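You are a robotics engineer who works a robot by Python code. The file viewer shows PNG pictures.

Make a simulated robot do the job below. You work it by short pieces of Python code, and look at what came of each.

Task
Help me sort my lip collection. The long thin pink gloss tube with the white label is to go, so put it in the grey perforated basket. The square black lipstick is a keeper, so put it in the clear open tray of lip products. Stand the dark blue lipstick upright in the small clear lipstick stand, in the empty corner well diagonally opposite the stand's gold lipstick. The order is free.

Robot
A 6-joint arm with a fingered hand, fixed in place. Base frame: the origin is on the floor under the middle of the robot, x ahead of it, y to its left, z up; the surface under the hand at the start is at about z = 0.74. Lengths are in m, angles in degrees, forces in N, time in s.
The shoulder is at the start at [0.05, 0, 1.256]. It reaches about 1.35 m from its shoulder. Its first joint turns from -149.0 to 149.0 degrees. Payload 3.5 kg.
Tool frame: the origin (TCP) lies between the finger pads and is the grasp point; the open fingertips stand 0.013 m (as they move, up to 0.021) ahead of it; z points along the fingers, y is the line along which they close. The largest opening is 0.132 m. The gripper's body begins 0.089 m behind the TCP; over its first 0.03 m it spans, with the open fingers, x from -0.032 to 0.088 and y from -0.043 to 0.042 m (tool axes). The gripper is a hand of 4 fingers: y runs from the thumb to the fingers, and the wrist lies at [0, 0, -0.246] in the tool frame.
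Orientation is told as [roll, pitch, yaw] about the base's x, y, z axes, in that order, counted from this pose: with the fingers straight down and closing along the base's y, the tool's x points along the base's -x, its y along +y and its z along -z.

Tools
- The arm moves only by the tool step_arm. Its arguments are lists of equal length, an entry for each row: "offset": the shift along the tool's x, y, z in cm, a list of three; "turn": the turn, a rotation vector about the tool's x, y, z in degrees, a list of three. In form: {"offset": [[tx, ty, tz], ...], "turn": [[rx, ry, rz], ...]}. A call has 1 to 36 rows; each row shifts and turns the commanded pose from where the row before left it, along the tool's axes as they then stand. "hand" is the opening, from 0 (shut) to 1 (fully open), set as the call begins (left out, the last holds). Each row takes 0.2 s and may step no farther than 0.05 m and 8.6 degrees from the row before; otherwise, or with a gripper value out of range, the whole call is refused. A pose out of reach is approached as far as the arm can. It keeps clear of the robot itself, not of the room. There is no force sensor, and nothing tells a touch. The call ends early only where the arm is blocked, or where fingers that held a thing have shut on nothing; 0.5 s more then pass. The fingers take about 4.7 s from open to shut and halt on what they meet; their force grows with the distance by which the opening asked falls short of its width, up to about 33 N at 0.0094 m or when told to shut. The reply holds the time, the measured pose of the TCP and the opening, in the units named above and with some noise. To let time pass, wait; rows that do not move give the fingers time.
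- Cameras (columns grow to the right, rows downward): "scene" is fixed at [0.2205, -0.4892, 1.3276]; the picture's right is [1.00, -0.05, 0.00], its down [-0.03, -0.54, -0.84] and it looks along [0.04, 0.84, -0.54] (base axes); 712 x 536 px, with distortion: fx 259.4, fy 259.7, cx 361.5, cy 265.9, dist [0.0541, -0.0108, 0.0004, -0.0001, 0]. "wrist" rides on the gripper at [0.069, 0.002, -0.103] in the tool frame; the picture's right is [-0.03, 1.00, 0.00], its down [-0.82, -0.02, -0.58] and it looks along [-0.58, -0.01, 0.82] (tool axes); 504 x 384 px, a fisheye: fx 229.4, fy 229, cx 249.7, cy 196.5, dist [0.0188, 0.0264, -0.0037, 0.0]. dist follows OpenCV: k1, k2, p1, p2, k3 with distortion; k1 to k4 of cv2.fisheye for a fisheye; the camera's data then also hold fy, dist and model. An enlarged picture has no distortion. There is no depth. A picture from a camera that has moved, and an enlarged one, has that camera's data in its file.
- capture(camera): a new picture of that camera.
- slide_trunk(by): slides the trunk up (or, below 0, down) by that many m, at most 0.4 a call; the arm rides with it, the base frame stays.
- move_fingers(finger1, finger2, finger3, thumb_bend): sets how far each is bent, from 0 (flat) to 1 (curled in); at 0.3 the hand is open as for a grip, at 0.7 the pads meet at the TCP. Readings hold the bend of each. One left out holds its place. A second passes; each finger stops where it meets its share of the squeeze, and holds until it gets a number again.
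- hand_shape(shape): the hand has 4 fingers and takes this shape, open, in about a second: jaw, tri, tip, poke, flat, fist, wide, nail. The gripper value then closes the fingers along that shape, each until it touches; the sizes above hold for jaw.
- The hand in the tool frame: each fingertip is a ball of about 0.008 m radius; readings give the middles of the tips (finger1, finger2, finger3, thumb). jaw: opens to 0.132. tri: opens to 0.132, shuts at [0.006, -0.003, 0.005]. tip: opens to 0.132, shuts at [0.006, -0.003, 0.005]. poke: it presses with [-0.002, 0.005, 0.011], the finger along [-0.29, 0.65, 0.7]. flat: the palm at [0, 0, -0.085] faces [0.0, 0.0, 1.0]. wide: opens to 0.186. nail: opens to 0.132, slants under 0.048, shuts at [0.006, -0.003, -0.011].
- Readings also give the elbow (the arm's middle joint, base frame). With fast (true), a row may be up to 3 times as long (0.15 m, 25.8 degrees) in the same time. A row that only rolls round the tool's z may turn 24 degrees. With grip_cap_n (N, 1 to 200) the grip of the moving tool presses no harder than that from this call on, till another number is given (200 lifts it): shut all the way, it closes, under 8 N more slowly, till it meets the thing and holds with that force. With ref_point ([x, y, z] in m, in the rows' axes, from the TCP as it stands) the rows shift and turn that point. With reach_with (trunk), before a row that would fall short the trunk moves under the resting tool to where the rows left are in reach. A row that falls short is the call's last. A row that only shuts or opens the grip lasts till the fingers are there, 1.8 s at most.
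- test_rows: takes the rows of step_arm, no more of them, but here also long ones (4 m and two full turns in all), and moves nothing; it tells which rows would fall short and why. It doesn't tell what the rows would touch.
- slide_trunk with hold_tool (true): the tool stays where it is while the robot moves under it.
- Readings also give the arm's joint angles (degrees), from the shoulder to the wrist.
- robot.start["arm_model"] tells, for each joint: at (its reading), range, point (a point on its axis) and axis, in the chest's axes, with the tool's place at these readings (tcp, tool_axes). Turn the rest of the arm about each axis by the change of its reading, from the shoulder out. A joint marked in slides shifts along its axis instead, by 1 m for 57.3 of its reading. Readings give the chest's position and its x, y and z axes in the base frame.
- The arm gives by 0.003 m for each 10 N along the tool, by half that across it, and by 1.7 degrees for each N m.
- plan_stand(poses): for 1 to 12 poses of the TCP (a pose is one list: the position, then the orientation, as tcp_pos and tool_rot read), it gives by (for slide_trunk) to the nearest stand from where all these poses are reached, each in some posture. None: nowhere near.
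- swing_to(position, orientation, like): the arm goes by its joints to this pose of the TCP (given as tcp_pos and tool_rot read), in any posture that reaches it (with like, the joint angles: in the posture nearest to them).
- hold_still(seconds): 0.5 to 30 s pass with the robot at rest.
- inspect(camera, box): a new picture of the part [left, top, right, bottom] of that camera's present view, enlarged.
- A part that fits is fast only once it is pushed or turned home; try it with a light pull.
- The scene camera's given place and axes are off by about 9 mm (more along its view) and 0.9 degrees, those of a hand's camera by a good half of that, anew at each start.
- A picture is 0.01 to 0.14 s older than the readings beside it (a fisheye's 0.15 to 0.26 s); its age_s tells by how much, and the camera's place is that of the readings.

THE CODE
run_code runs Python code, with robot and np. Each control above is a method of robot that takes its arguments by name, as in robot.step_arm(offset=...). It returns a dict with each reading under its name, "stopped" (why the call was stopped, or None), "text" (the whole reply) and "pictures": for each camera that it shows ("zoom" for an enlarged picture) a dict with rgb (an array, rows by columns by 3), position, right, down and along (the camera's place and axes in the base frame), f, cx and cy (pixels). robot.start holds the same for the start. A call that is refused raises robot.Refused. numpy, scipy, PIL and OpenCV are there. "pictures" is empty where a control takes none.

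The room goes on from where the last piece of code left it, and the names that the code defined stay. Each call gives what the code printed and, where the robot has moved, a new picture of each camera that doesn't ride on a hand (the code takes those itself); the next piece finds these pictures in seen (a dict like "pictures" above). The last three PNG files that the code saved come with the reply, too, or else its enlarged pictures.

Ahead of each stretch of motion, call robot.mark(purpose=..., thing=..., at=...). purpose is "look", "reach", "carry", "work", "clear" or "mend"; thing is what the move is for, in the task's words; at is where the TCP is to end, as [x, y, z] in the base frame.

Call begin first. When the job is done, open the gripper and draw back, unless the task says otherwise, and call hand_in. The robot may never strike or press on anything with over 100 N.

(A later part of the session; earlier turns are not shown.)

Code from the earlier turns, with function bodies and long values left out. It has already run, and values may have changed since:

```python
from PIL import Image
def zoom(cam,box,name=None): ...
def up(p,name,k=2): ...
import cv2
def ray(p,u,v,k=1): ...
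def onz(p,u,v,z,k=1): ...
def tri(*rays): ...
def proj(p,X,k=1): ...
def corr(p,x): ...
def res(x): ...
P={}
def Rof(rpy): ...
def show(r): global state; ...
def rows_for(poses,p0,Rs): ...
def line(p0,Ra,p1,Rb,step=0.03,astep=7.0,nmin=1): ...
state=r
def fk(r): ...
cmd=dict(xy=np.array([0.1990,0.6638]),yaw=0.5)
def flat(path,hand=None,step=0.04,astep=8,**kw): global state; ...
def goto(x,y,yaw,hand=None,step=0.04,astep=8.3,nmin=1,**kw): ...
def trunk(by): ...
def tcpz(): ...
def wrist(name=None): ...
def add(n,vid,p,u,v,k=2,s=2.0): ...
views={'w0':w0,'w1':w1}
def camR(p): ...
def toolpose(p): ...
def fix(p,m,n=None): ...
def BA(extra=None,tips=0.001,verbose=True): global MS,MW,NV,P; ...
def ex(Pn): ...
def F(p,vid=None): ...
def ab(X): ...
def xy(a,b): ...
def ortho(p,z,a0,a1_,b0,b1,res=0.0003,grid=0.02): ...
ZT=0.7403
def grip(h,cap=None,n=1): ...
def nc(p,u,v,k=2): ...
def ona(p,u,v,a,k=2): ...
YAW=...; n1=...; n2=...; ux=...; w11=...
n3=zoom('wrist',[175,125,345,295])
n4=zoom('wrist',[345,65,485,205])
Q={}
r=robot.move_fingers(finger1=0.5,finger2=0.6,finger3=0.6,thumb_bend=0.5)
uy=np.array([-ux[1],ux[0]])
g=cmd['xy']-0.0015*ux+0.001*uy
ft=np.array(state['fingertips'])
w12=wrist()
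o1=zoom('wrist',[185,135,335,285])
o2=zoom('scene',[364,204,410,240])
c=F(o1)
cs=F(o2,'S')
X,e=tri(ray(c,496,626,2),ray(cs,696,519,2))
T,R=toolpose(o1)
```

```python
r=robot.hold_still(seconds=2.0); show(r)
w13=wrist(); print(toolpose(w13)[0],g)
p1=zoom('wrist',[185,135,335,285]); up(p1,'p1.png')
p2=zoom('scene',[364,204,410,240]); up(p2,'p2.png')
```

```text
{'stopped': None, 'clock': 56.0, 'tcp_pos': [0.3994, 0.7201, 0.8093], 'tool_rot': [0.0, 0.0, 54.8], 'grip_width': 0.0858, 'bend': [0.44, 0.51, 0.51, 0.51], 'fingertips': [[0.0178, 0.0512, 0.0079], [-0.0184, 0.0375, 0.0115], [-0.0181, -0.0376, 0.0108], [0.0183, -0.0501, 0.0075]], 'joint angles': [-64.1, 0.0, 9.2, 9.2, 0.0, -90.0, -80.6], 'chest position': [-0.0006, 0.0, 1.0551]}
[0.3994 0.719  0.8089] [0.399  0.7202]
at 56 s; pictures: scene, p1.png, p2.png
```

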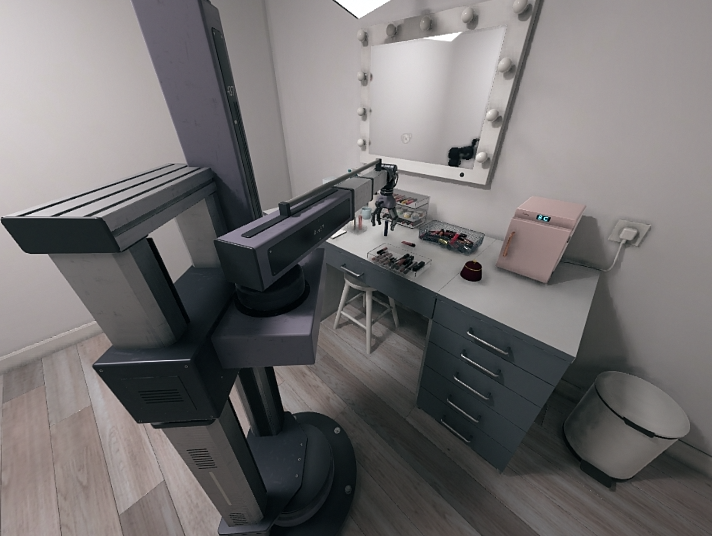

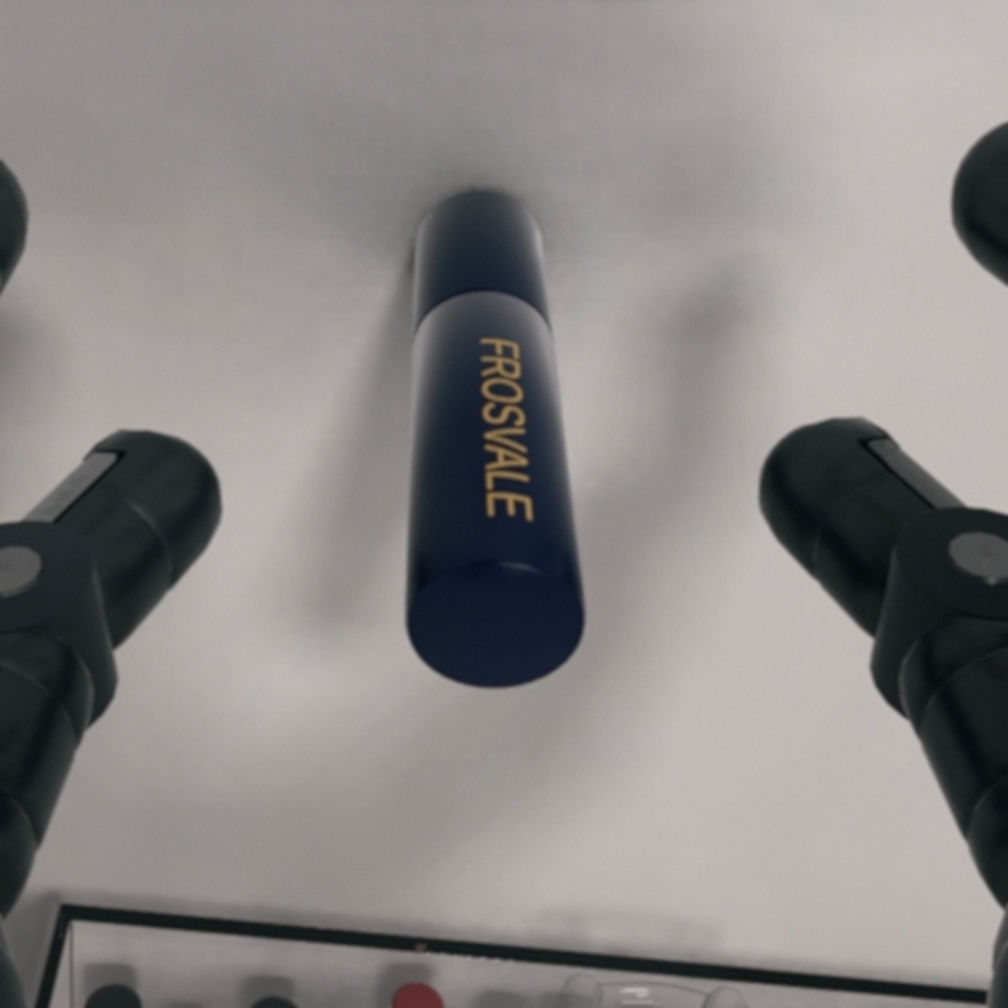

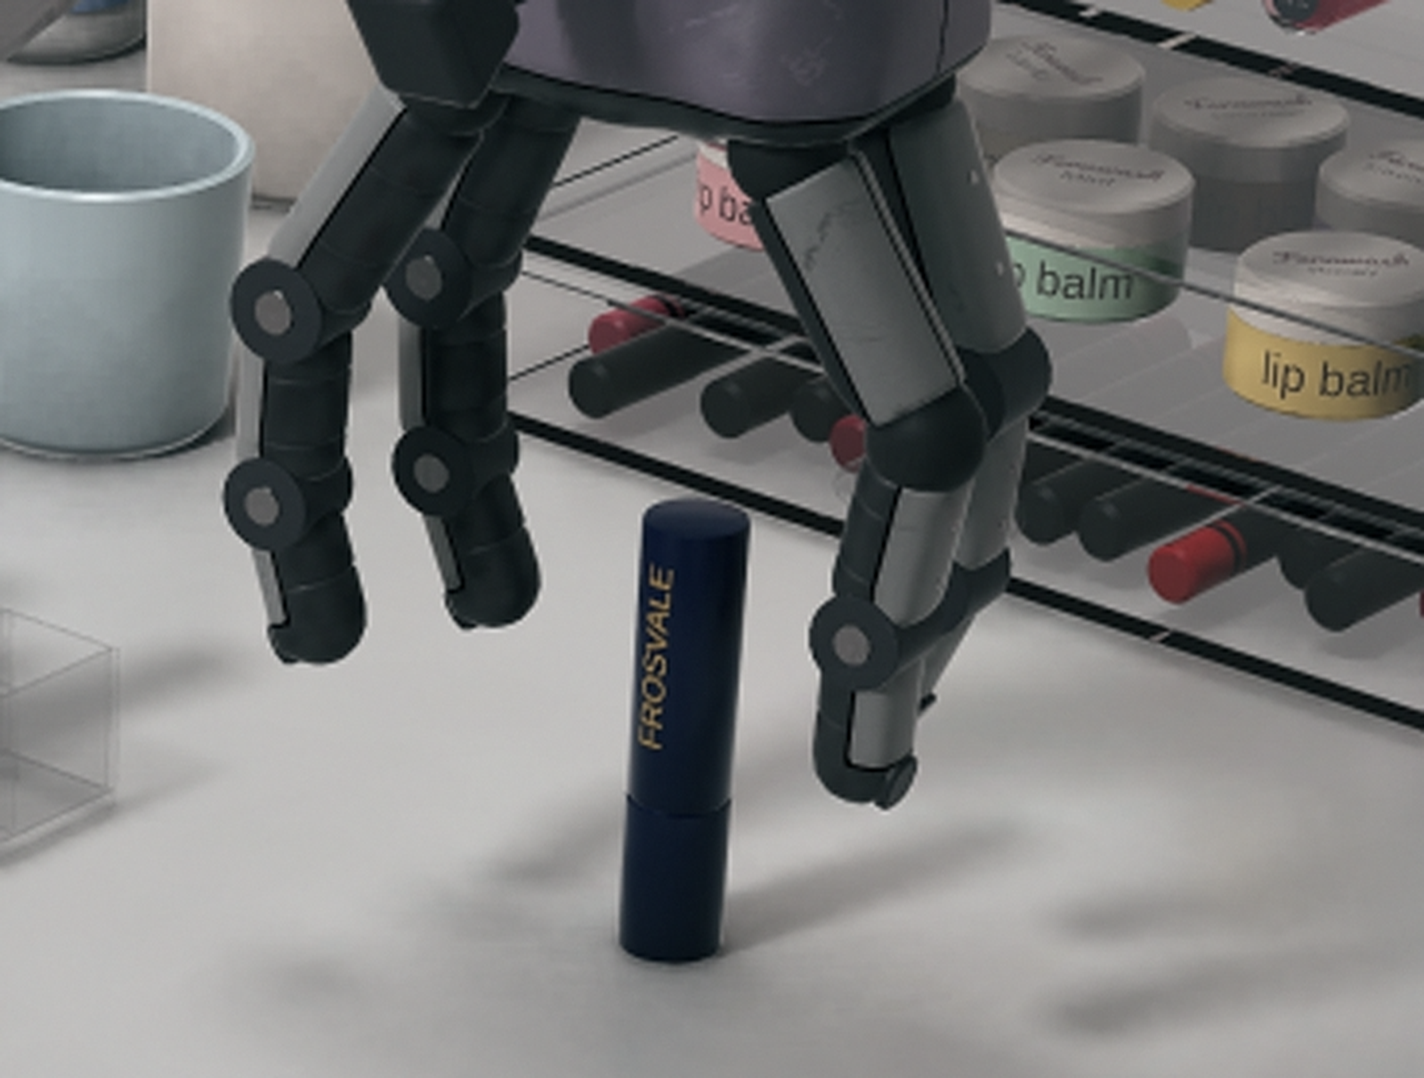

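```python
p3=zoom('wrist',[150,120,370,340]); up(p3,'p3.png')
p4=zoom('wrist',[350,75,500,225]); up(p4,'p4.png')
p5=zoom('wrist',[60,10,220,170]); up(p5,'p5.png')
```

```text
at 56 s; pictures: p3.png, p4.png, p5.png
```

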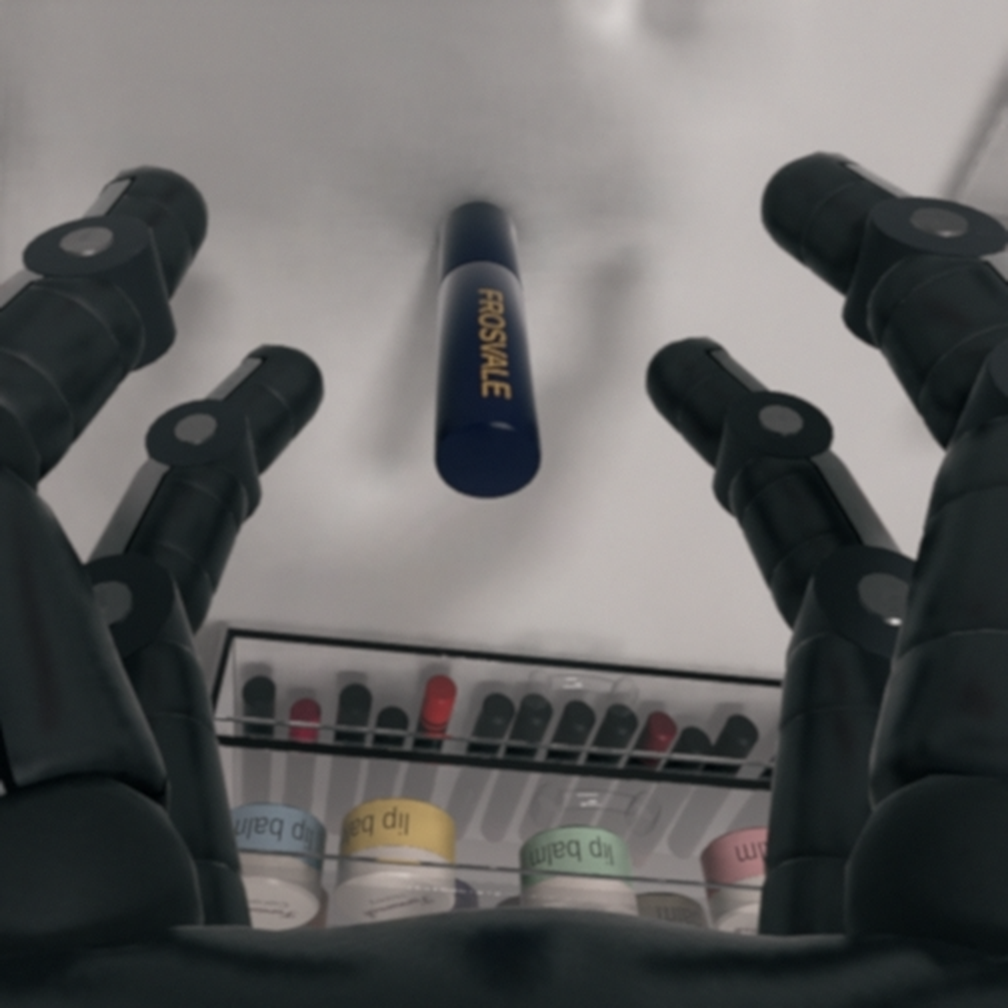

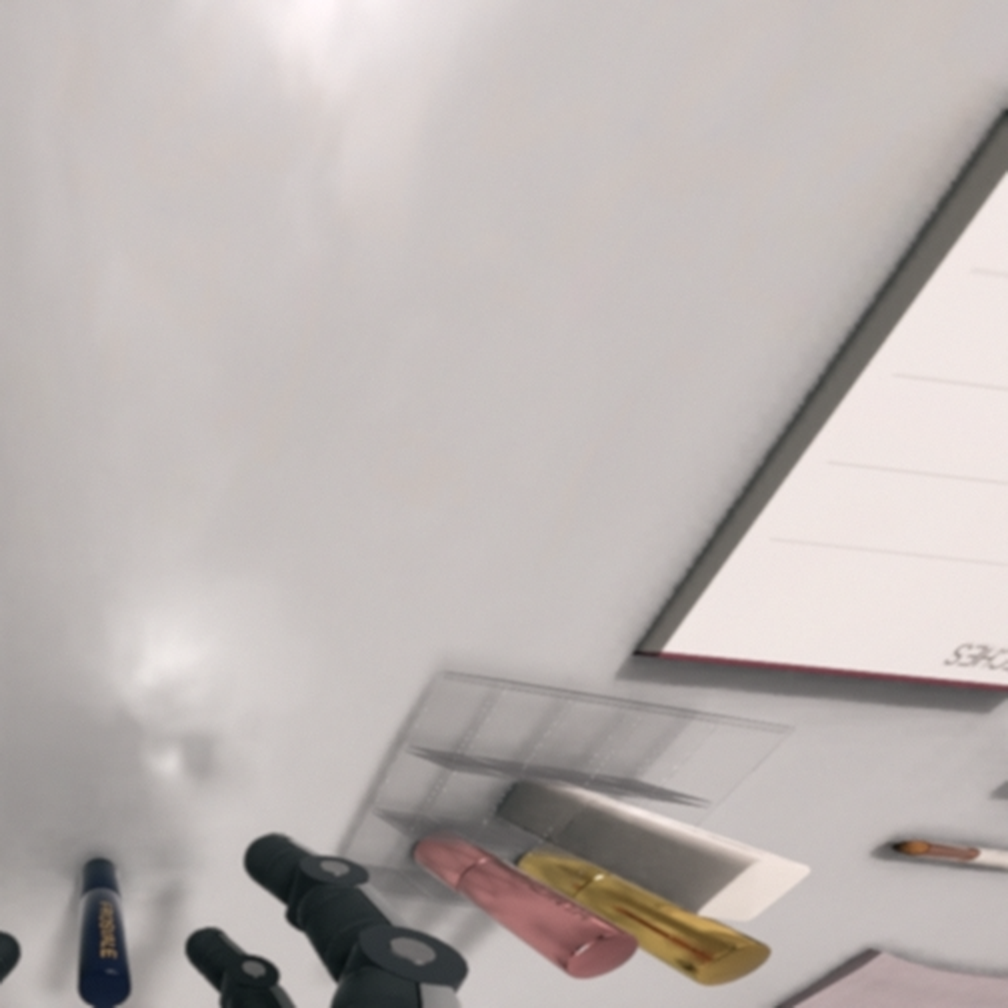

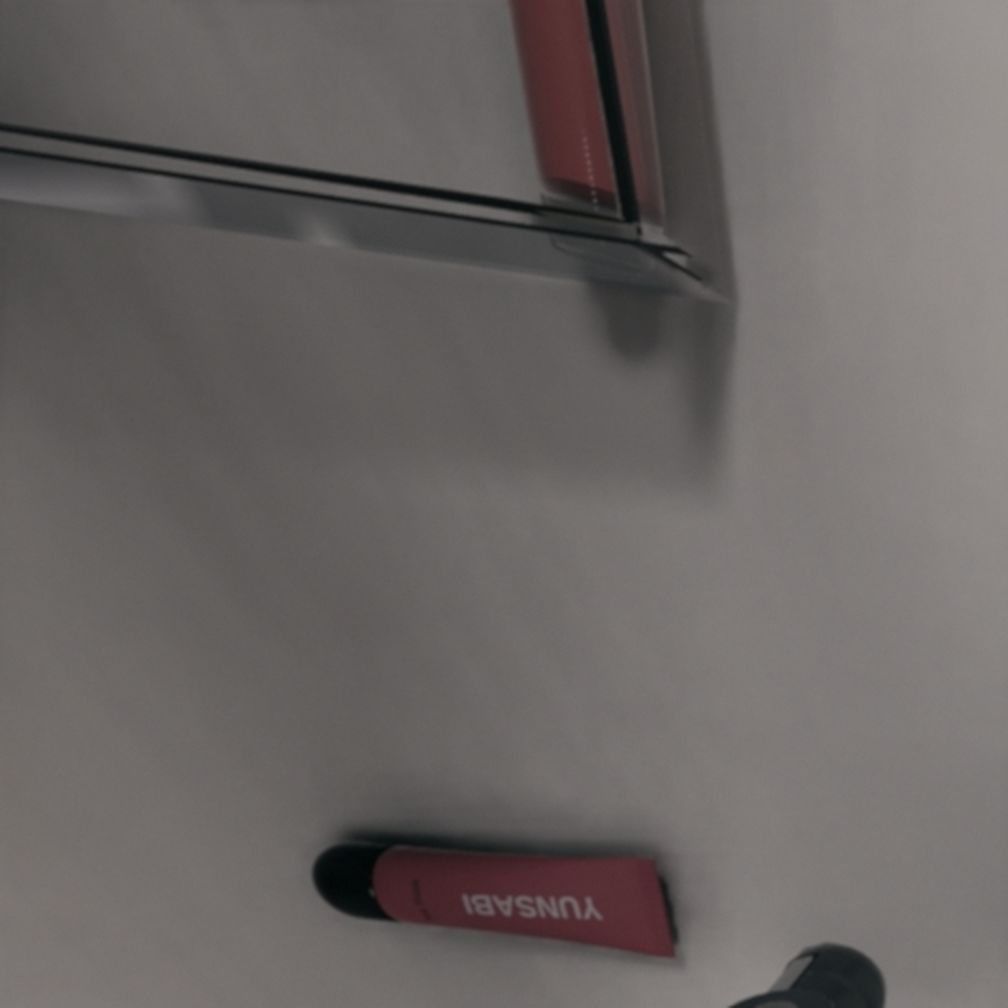

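```python
views['w11']=w11; views['w13']=w13
for n,a,b in [('u1',(939,280),(381,305)),('u2',(864,590),(491,238)),('u4',(54,292),(804,407)),('blue top',(491,409),(696,520))]:
    add(n,'w11',n1,*a); add(n,'S',n2,*b)
for n,u,v,s in [('pad corner',522,365,2),('stand FR bottom',198,391,3),('stand FL top',710,471,3),('pink top',419,800,2),('gold top',617,816,2)]: add(n,'w11',n4,u,v,2,s)
for n,a,b in [('v1',(940,222),(262,507)),('v2',(781,419),(431,473)),('v4',(85,241),(851,645))]:
    add(n,'w13',p3,*a); add(n,'S',p2,*b)
add('blue top','w13',p1,495.5,624)
for n,u,v,s in [('pad corner',662,655,2),('stand FR bottom',442,671,3),('stand FL top',795,728,3),('pink top',602,954,2),('gold top',733,962,2)]: add(n,'w13',p4,u,v,2,s)
for n,u,v,s in [('yunsabi tail a',674,957,2),('yunsabi tail b',654,859,2),('tray BL top',640,243,4)]: add(n,'w13',p5,u,v,2,s)
BA(ex,verbose=False)
T,R=toolpose(w13); T=T+NV['w13'][3:]
for n in ('v1','v2','v4','blue top'): print(n,P[n],R.T@(P[n]-T))
c=F(p1,'w13'); zt=P['blue top'][2]
print('top edges',[R.T@(onz(c,*uv,zt,2)-T) for uv in[(406.5,624),(585,619),(497,688),(494,561)]])
print('bottom',[R.T@(onz(c,*uv,ZT+0.0005,2)-T) for uv in[(477,190),(415,247),(544,243)]])
print('tips',[R.T@(onz(c,*uv,T[2]-0.0112,2)-T) for uv in[(825,482),(156,493)]])
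for n in ('stand FR top','stand FR bottom','stand FL top','stand BR top','gold top','pink top','white top'): print(n,ab(P[n]))
```

```text
cost 38.90459903429302 S [ 0.4828  0.1262 -0.406 ] [0.0035 0.0059 0.0113] W [-0.006  -0.2075 -0.0539] [-0.0049 -0.0044 -0.0126] sd [0.1285 0.1282 0.1304] [0.0007 0.0006 0.001 ]
w0 [-0.0407  0.0038 -0.0055] [-0.     -0.0002 -0.0001]
w1 [-0.0079 -0.0439  0.0231] [-0.0006 -0.0001  0.0003]
w2 [-0.003   0.058   0.0069] [ 0.0003  0.0004 -0.0001]
w4 [0.0031 0.0026 0.001 ] [-0.0002  0.0001  0.0001]
w6 [-0.0239 -0.0036 -0.0209] [-0.0006 -0.0008  0.0002]
w11 [ 0.0413 -0.0181 -0.0051] [0.0003 0.0009 0.0001]
w13 [ 0.013   0.0347 -0.0031] [ 0.0008 -0.0002 -0.0003]
v1 [0.337  0.7313 0.8218] [ 0.0262  0.0588 -0.0133]
v2 [0.3678 0.7544 0.8181] [-0.0105  0.047  -0.0095]
v4 [0.4263 0.6669 0.8236] [ 0.0272 -0.0513 -0.0149]
blue top [0.4103 0.7345 0.8176] [-0.0188  0.0008 -0.009 ]
top edges [array([-0.0187, -0.008 , -0.009 ]), array([-0.0184,  0.0096, -0.009 ]), array([-0.0279,  0.001 , -0.009 ]), array([-0.0106,  0.0007, -0.009 ])]
bottom [array([-0.0101,  0.0009,  0.0677]), array([-0.0189, -0.0081,  0.0677]), array([-0.0187,  0.0104,  0.0677])]
tips [array([-0.0179,  0.0376,  0.0111]), array([-0.0177, -0.0359,  0.0112])]
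stand FR top [0.71   0.3357 0.7708]
stand FR bottom [0.7102 0.3354 0.7425]
stand FL top [0.7091 0.4365 0.7706]
stand BR top [0.7871 0.3366 0.7705]
gold top [0.7728 0.4247 0.8148]
pink top [0.7732 0.3743 0.8189]
white top [0.7482 0.3995 0.8169]
at 56 s; pictures: none, as the robot has not moved
```

```python
g=cmd['xy']+0.0007*ux
goto(*g,YAW,grip_cap_n=7)
r=robot.move_fingers(finger2=0.72,finger3=0.72); show(r)
for i in range(4):
    ft0=np.array(state['fingertips'])
    r=robot.hold_still(seconds=0.6); show(r)
    ft=np.array(r['fingertips'])
    if abs((ft[1,1]-ft[2,1])-(ft0[1,1]-ft0[2,1]))<0.002: break
q1=zoom('wrist',[185,135,335,285]); up(q1,'q1.png')
q2=zoom('scene',[364,204,410,240]); up(q2,'q2.png')
```

```text
{'stopped': None, 'clock': 56.7, 'tcp_pos': [0.3992, 0.7213, 0.8087], 'tool_rot': [0.0, 0.0, 54.8], 'grip_width': 0.0787, 'bend': [0.46, 0.51, 0.53, 0.49], 'fingertips': [[0.0176, 0.0476, 0.0068], [-0.0184, 0.0375, 0.0115], [-0.0181, -0.0339, 0.0094], [0.0183, -0.0462, 0.0054]], 'joint angles': [-64.1, 0.0, 9.2, 9.2, 0.0, -90.0, -80.6], 'chest position': [-0.0006, 0.0, 1.0551]}
{'stopped': None, 'clock': 58.0, 'tcp_pos': [0.3992, 0.7213, 0.8087], 'tool_rot': [0.0, 0.0, 54.8], 'grip_width': 0.0669, 'bend': [0.5, 0.62, 0.64, 0.5], 'fingertips': [[0.0172, 0.0414, 0.0047], [-0.0176, 0.0203, 0.0084], [-0.0183, -0.017, 0.0062], [0.0172, -0.041, 0.0048]], 'joint angles': [-64.1, 0.0, 9.2, 9.2, 0.0, -90.0, -80.6], 'chest position': [-0.0006, 0.0, 1.0551]}
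{'stopped': None, 'clock': 58.6, 'tcp_pos': [0.3992, 0.7213, 0.8087], 'tool_rot': [0.0, 0.0, 54.8], 'grip_width': 0.0669, 'bend': [0.5, 0.65, 0.66, 0.5], 'fingertips': [[0.0172, 0.0414, 0.0047], [-0.0183, 0.0163, 0.0063], [-0.0182, -0.0154, 0.0065], [0.0172, -0.041, 0.0048]], 'joint angles': [-64.1, 0.0, 9.2, 9.2, 0.0, -90.0, -80.6], 'chest position': [-0.0006, 0.0, 1.0551]}
{'stopped': None, 'clock': 59.2, 'tcp_pos': [0.3992, 0.7213, 0.8087], 'tool_rot': [0.0, 0.0, 54.8], 'grip_width': 0.0669, 'bend': [0.5, 0.64, 0.66, 0.5], 'fingertips': [[0.0172, 0.0414, 0.0047], [-0.0183, 0.0163, 0.0063], [-0.018, -0.014, 0.0043], [0.0172, -0.041, 0.0048]], 'joint angles': [-64.1, 0.0, 9.2, 9.2, 0.0, -90.0, -80.6], 'chest position': [-0.0006, 0.0, 1.0551]}
at 59 s; pictures: scene, q1.png, q2.png
```

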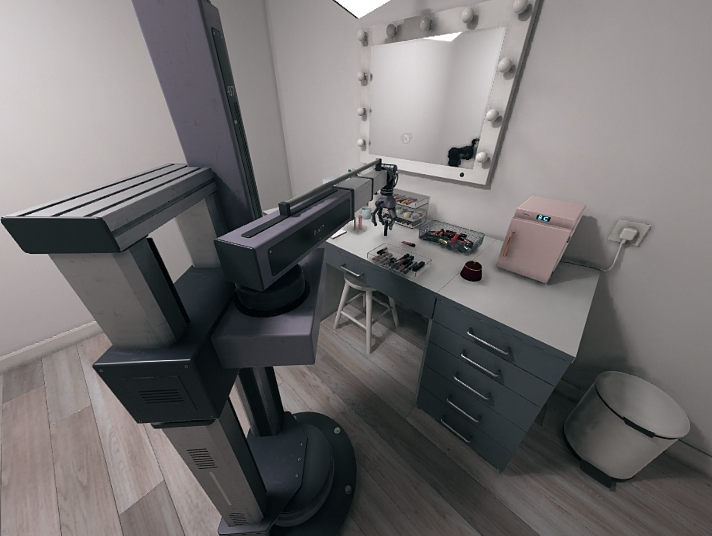

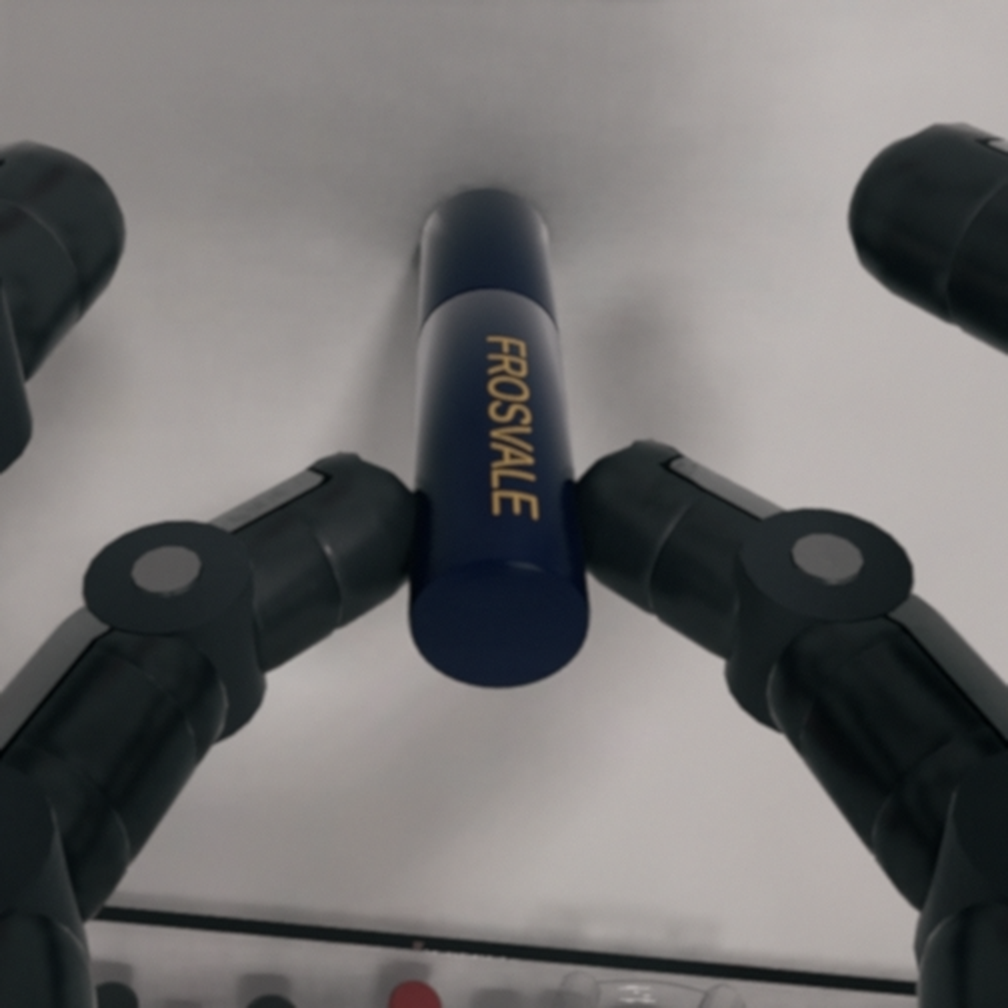

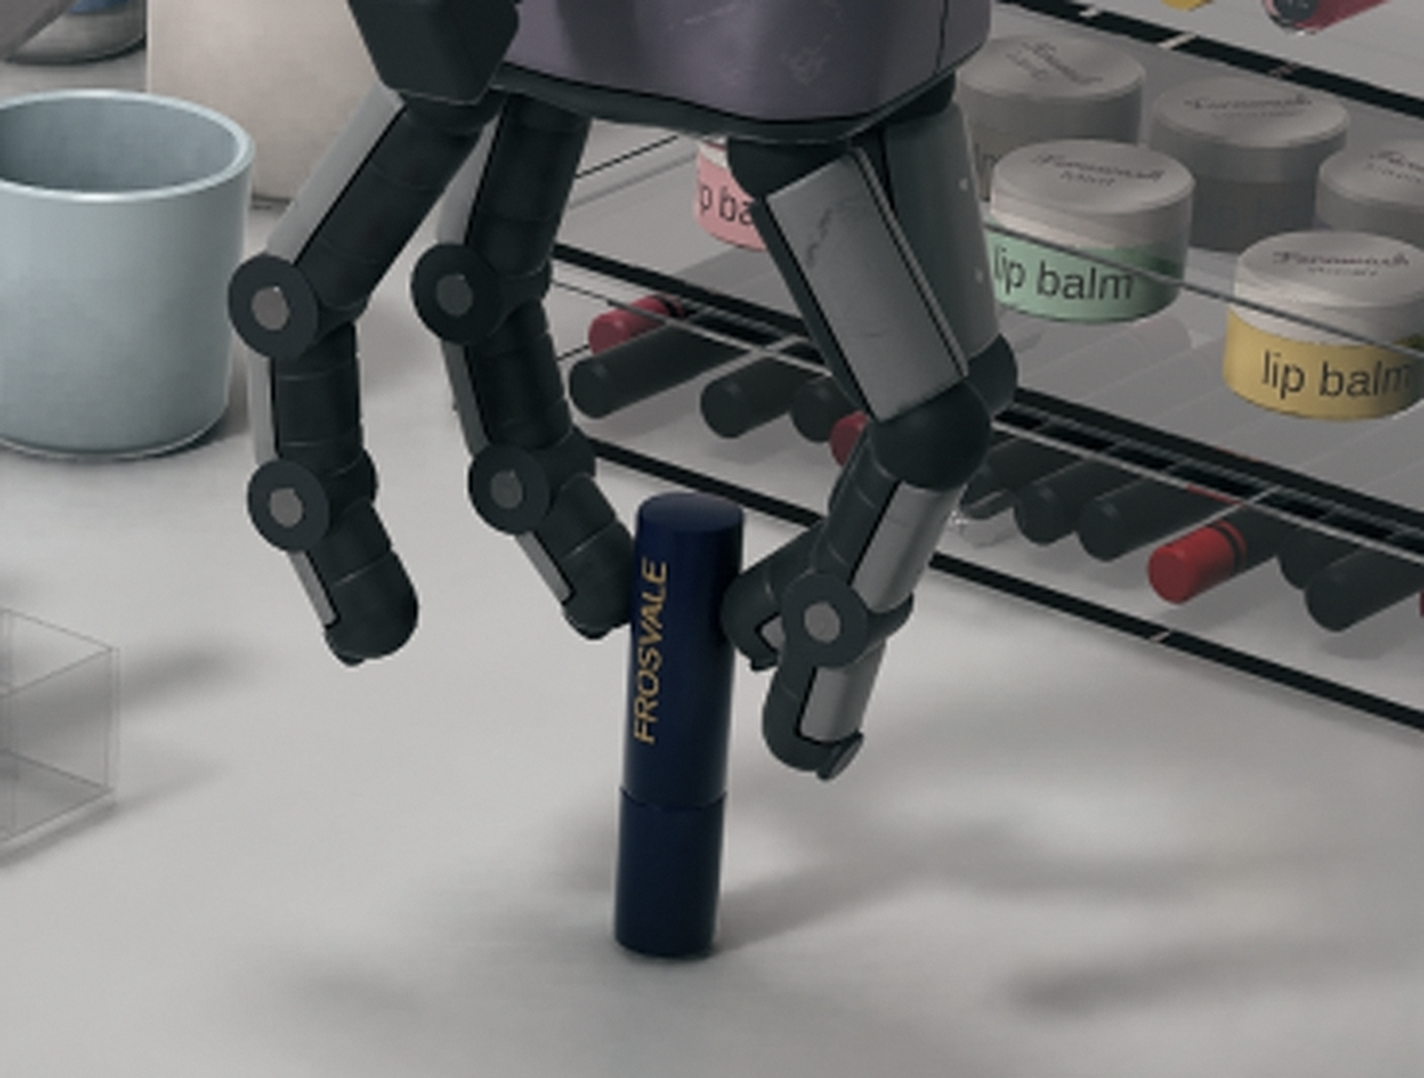

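```python
def shift(pa,pb,box):
    x0,y0,x1,y1=box
    A=cv2.cvtColor(pa['rgb'],cv2.COLOR_RGB2GRAY).astype('f4');B=cv2.cvtColor(pb['rgb'],cv2.COLOR_RGB2GRAY).astype('f4')
    A=cv2.resize(A,None,fx=4,fy=4,interpolation=cv2.INTER_CUBIC);B=cv2.resize(B,None,fx=4,fy=4,interpolation=cv2.INTER_CUBIC)
    m=cv2.matchTemplate(B,A[2*y0:2*y1,2*x0:2*x1],cv2.TM_CCOEFF_NORMED); _,mx,_,loc=cv2.minMaxLoc(m)
    return loc[0]/2-x0,loc[1]/2-y0,round(mx,2)
r=robot.hold_still(seconds=1.0); show(r)
q3=zoom('wrist',[185,135,335,285]); sh=shift(q1,q3,(470,325,550,530)); print(sh)
well=xy(0.7231,0.3487)
if np.hypot(*sh[:2])<5:
    robot.mark(purpose="carry",thing="dark blue lipstick",at=[*(well-0.018*ux),0.811])
    trunk(0.043)
w14=wrist()
q4=zoom('wrist',[185,135,335,285]); up(q4,'q4.png'); print(shift(q3,q4,(470,325,550,530)))
q5=zoom('scene',[364,200,410,236]); up(q5,'q5.png')
```

```text
{'stopped': None, 'clock': 60.2, 'tcp_pos': [0.3992, 0.7213, 0.8087], 'tool_rot': [0.0, 0.0, 54.8], 'grip_width': 0.0669, 'bend': [0.5, 0.64, 0.66, 0.5], 'fingertips': [[0.0172, 0.0414, 0.0047], [-0.0183, 0.0163, 0.0063], [-0.018, -0.014, 0.0043], [0.0172, -0.041, 0.0048]], 'joint angles': [-64.1, 0.0, 9.2, 9.2, 0.0, -90.0, -80.6], 'chest position': [-0.0006, 0.0, 1.0551]}
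(0.5, 0.0, 0.99)
{'stopped': None, 'clock': 61.3, 'tcp_pos': [0.3999, 0.7204, 0.8517], 'tool_rot': [0.0, 0.0, 54.8], 'grip_width': 0.0669, 'bend': [0.5, 0.64, 0.66, 0.5], 'fingertips': [[0.0172, 0.0414, 0.0047], [-0.0183, 0.0163, 0.0063], [-0.018, -0.014, 0.0043], [0.0172, -0.041, 0.0048]], 'joint angles': [-64.1, 0.0, 9.2, 9.2, 0.0, -90.0, -80.6], 'chest position': [-0.0001, -0.0003, 1.0983]}
(0.0, 0.0, 0.99)
at 61 s; pictures: scene, q4.png, q5.png
```

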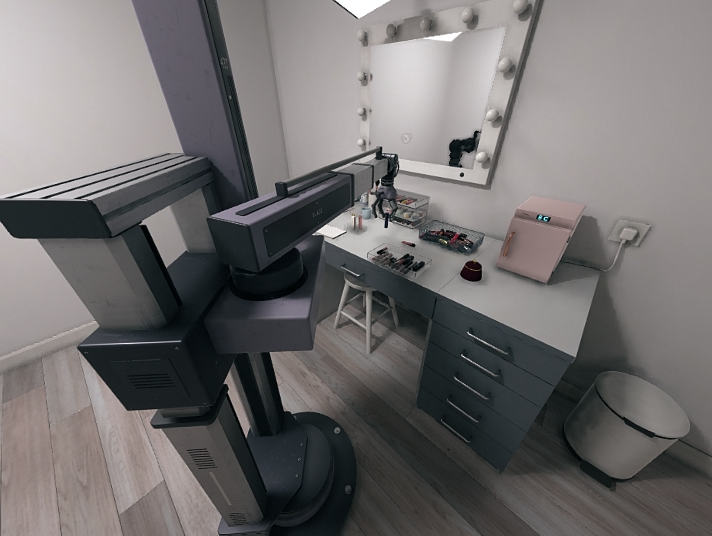

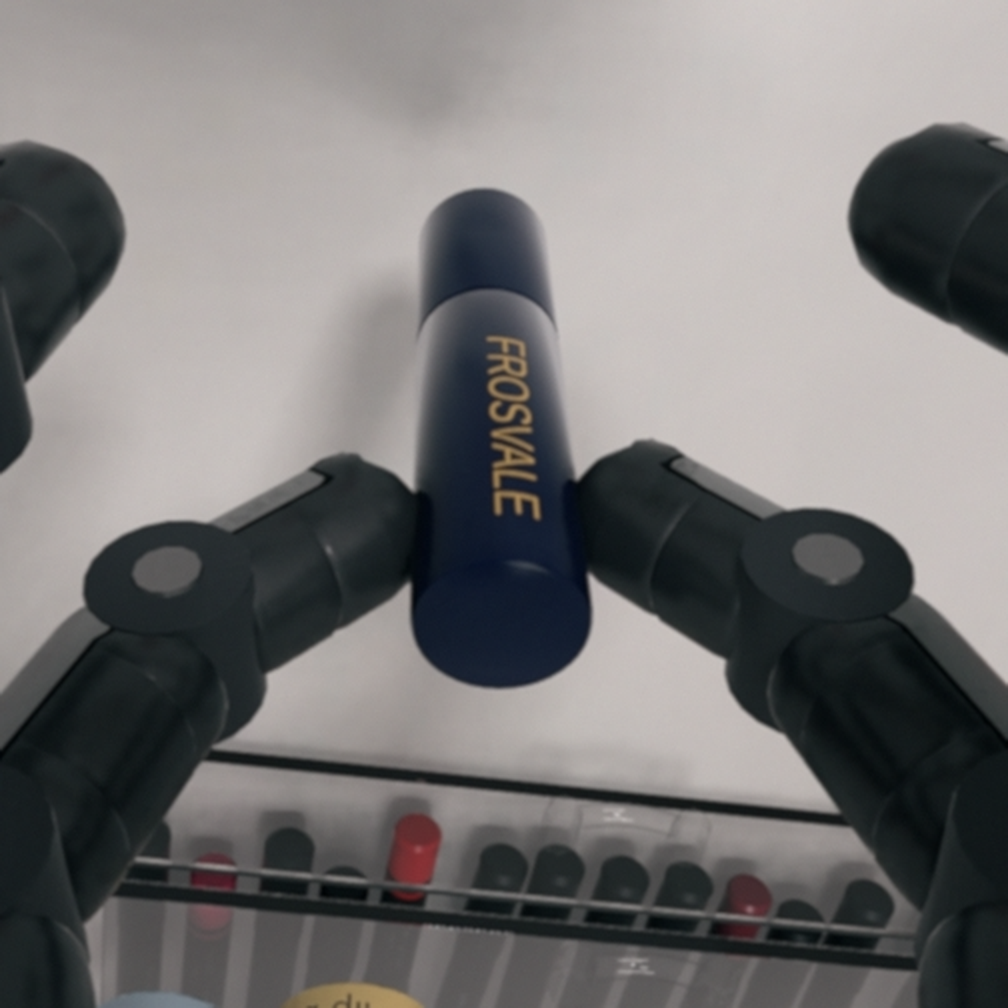

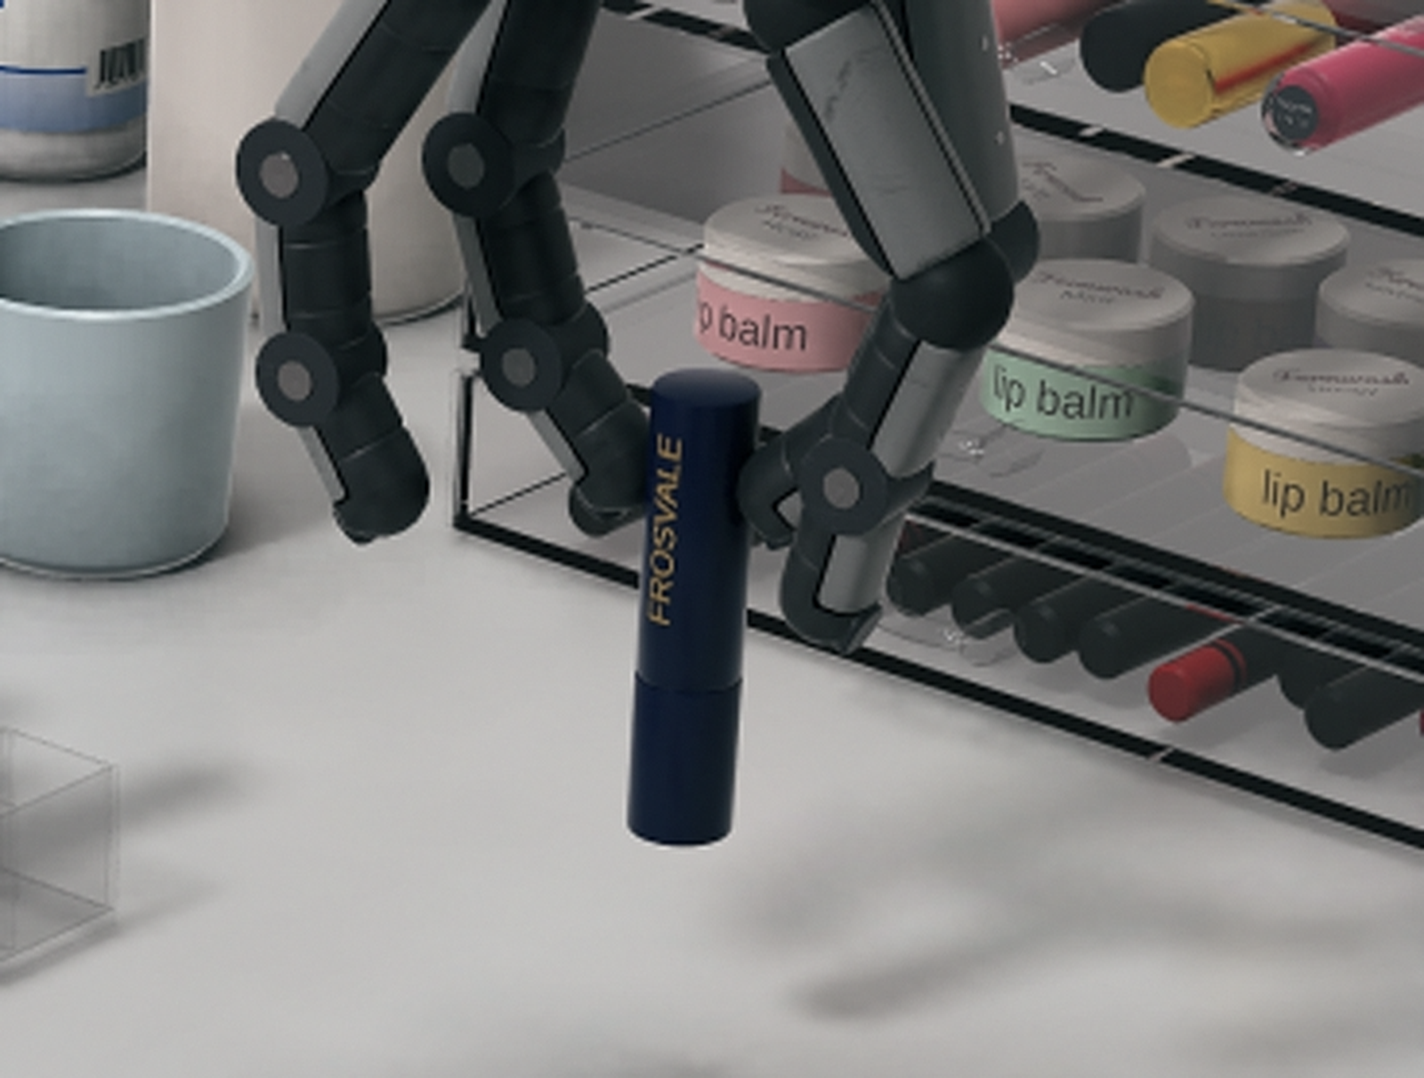

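```python
well=xy(0.7234,0.3490)
now=P['blue top'][:2]+np.array([-0.0006,0.0007])
g=cmd['xy']+well-now
goto(*g,YAW,step=0.025)
w15=wrist('w15.png'); print(toolpose(w15)[0],g)
r1=zoom('wrist',[205,115,365,275]); up(r1,'r1.png')
r2=zoom('scene',[336,202,380,236]); up(r2,'r2.png')
```

```text
{'stopped': None, 'clock': 63.6, 'tcp_pos': [0.2554, 0.7449, 0.8519], 'tool_rot': [-0.1, 0.0, 54.8], 'grip_width': 0.0669, 'bend': [0.5, 0.64, 0.66, 0.5], 'fingertips': [[0.0172, 0.0414, 0.0047], [-0.0183, 0.0163, 0.0063], [-0.018, -0.014, 0.0043], [0.0172, -0.041, 0.0048]], 'joint angles': [-74.6, 0.0, 8.4, 8.4, -0.1, -90.0, -70.1], 'chest position': [0.0, 0.0006, 1.0988]}
[0.2556 0.7445 0.8518] [0.2544 0.7439]
at 64 s; pictures: scene, w15.png, r1.png, r2.png
```

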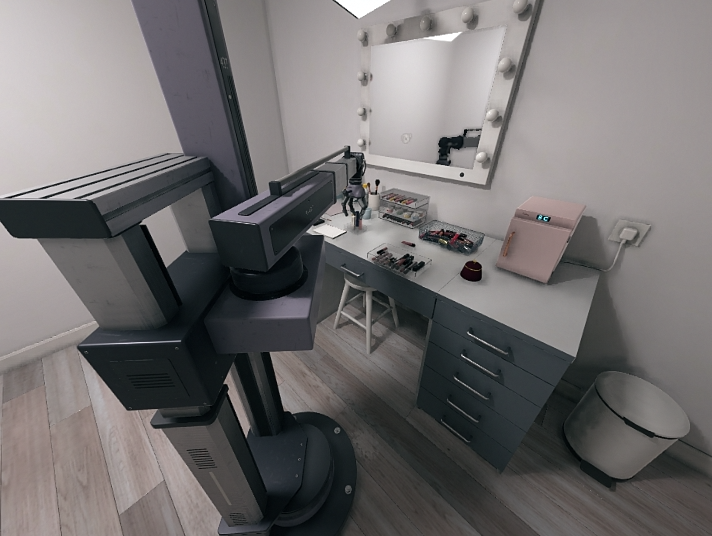

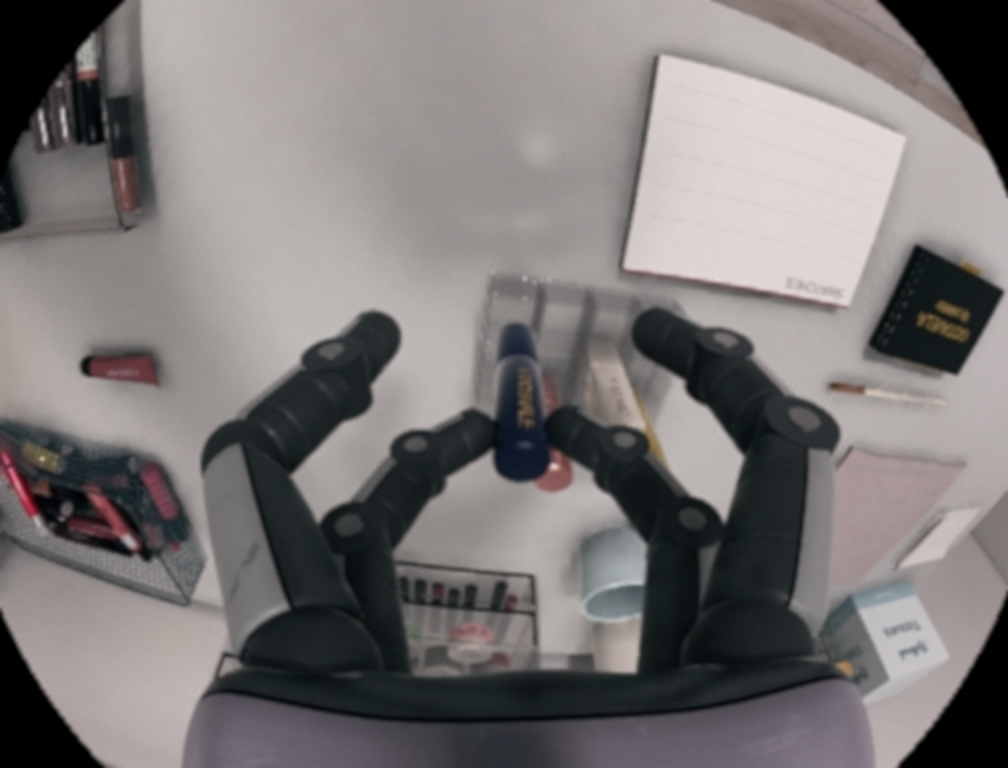

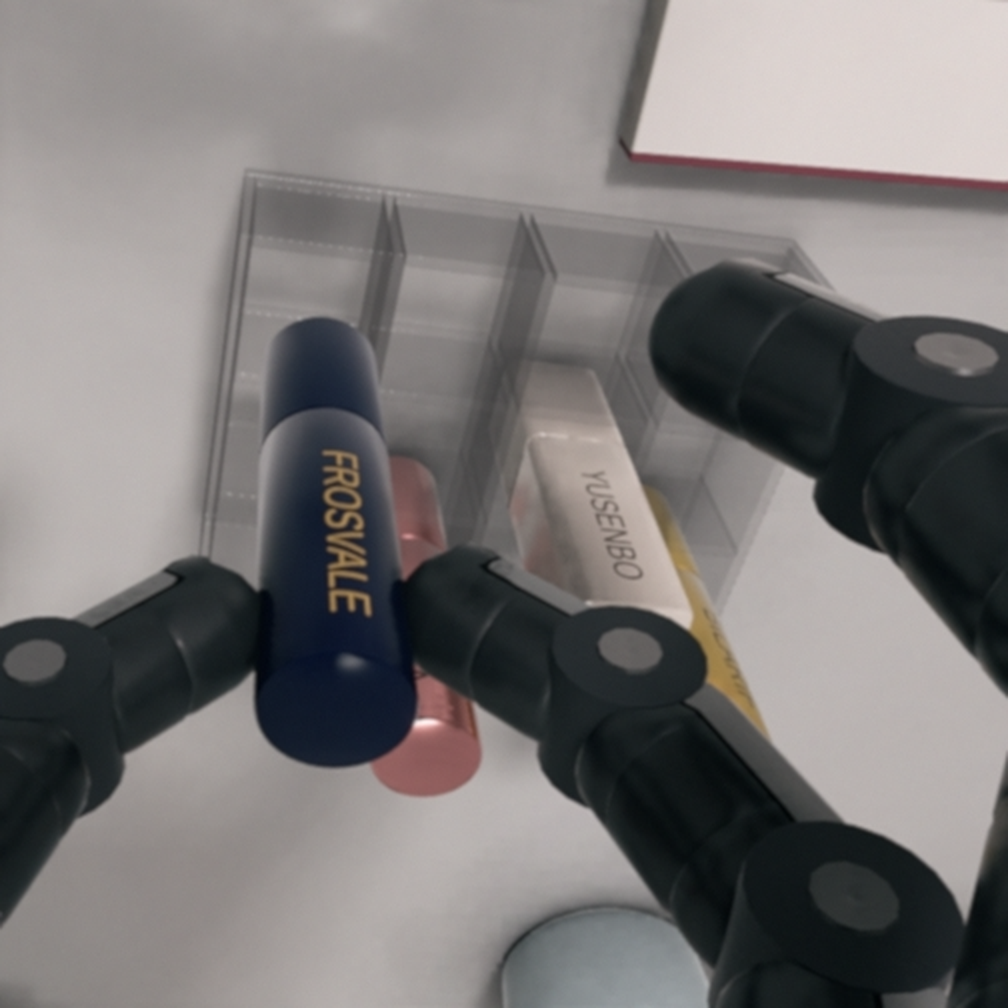

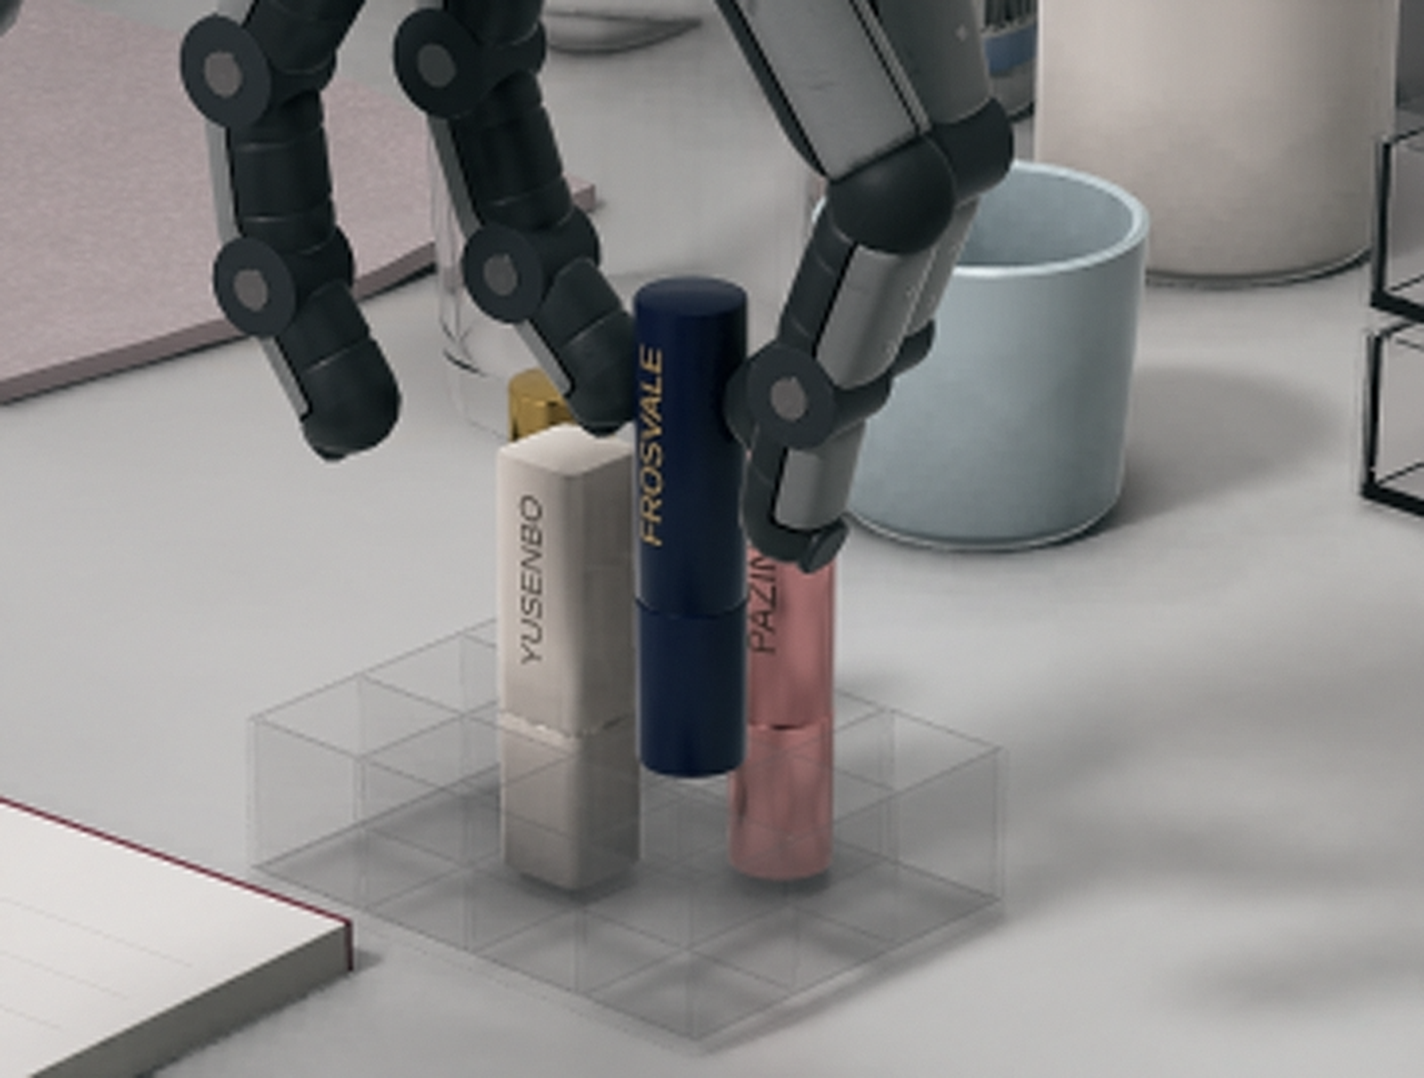

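```python
views['w15']=w15
for n,a,b in [('x1',(956,353),(252,289)),('x2',(629,650),(500,275)),('held top',(336,707),(692,298))]:
    add(n,'w15',r1,*a); add(n,'S',r2,*b)
for n,u,v,s in [('pad corner',632,159,2),('stand FR bottom',245,170,3),('stand FL bottom',793,240,2),('pink top',426,758,3)]: add(n,'w15',r1,u,v,2,s)
BA(ex,verbose=False)
c=F(r1,'w15'); cs=F(r2,'S')
print('top',ab(P['held top'])); zb=P['held top'][2]-0.0770
X=onz(c,324,318,zb+0.0005,2); X[:2]+=0.0087*ux; print('foot wrist',ab(X), ab((onz(c,267,366,zb,2)+onz(c,378,364,zb,2))/2))
Y=onz(cs,692,778,zb,2); Y[1]+=0.0087; print('foot scene',ab(Y))
print('well inner corners bottom',[ab(onz(c,*uv,0.7425,2)) for uv in[(254,178),(385,195),(394,197),(521,214)]])
im=np.array(Image.open('r1.png')); im2=np.array(Image.open('r2.png'))
for pic,cam in((im,c),(im2,cs)):
    for z in(0.7707,):
        pts=[proj(cam,np.r_[well+xy(da,db),z],2) for da,db in[(-.0117,-.0117),(.0117,-.0117),(.0117,.0117),(-.0117,.0117)]]
        cv2.polylines(pic,[np.int32(pts)],True,(0,255,0),1)
        pts=[proj(cam,np.r_[X[:2]+0.0087*np.array([np.cos(t),np.sin(t)]),z],2) for t in np.linspace(0,6.28,40)]
        cv2.polylines(pic,[np.int32(pts)],True,(255,0,0),1)
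Image.fromarray(im[120:520,150:550]).resize((1000,1000),Image.LANCZOS).save('v1.png'); Image.fromarray(im2[680:1070,480:960]).resize((1200,975),Image.LANCZOS).save('v2.png')
```

```text
cost 41.05993032447586 S [ 0.4909  0.141  -0.4124] [0.0031 0.0062 0.0108] W [-0.0069 -0.2054 -0.0482] [-0.005  -0.0045 -0.0127] sd [0.1266 0.1246 0.1259] [0.0006 0.0006 0.001 ]
w0 [-0.0403  0.0033 -0.0064] [-0.0001 -0.0002 -0.0001]
w1 [-0.0039 -0.0513  0.0214] [-0.0007 -0.      0.0003]
w2 [-0.0012  0.0572  0.0096] [ 0.0003  0.0005 -0.0001]
w4 [0.0027 0.003  0.0008] [-0.0002  0.0001  0.    ]
w6 [-0.0226 -0.0036 -0.0202] [-0.0007 -0.0008  0.0002]
w11 [ 0.0449 -0.0212 -0.0086] [0.0003 0.001  0.0001]
w13 [ 0.0146  0.0312 -0.0069] [ 0.0007 -0.0002 -0.0003]
w15 [-0.013   0.0121  0.0065] [ 0.0002 -0.0003  0.    ]
top [0.7247 0.3496 0.8614]
foot wrist [0.7245 0.3507 0.7849] [0.7243 0.3504 0.7844]
foot scene [0.7244 0.3496 0.7844]
well inner corners bottom [array([0.7112, 0.3371, 0.7425]), array([0.7109, 0.3608, 0.7425]), array([0.7111, 0.3625, 0.7425]), array([0.7109, 0.3858, 0.7425])]
at 64 s; pictures: v1.png, v2.png
```

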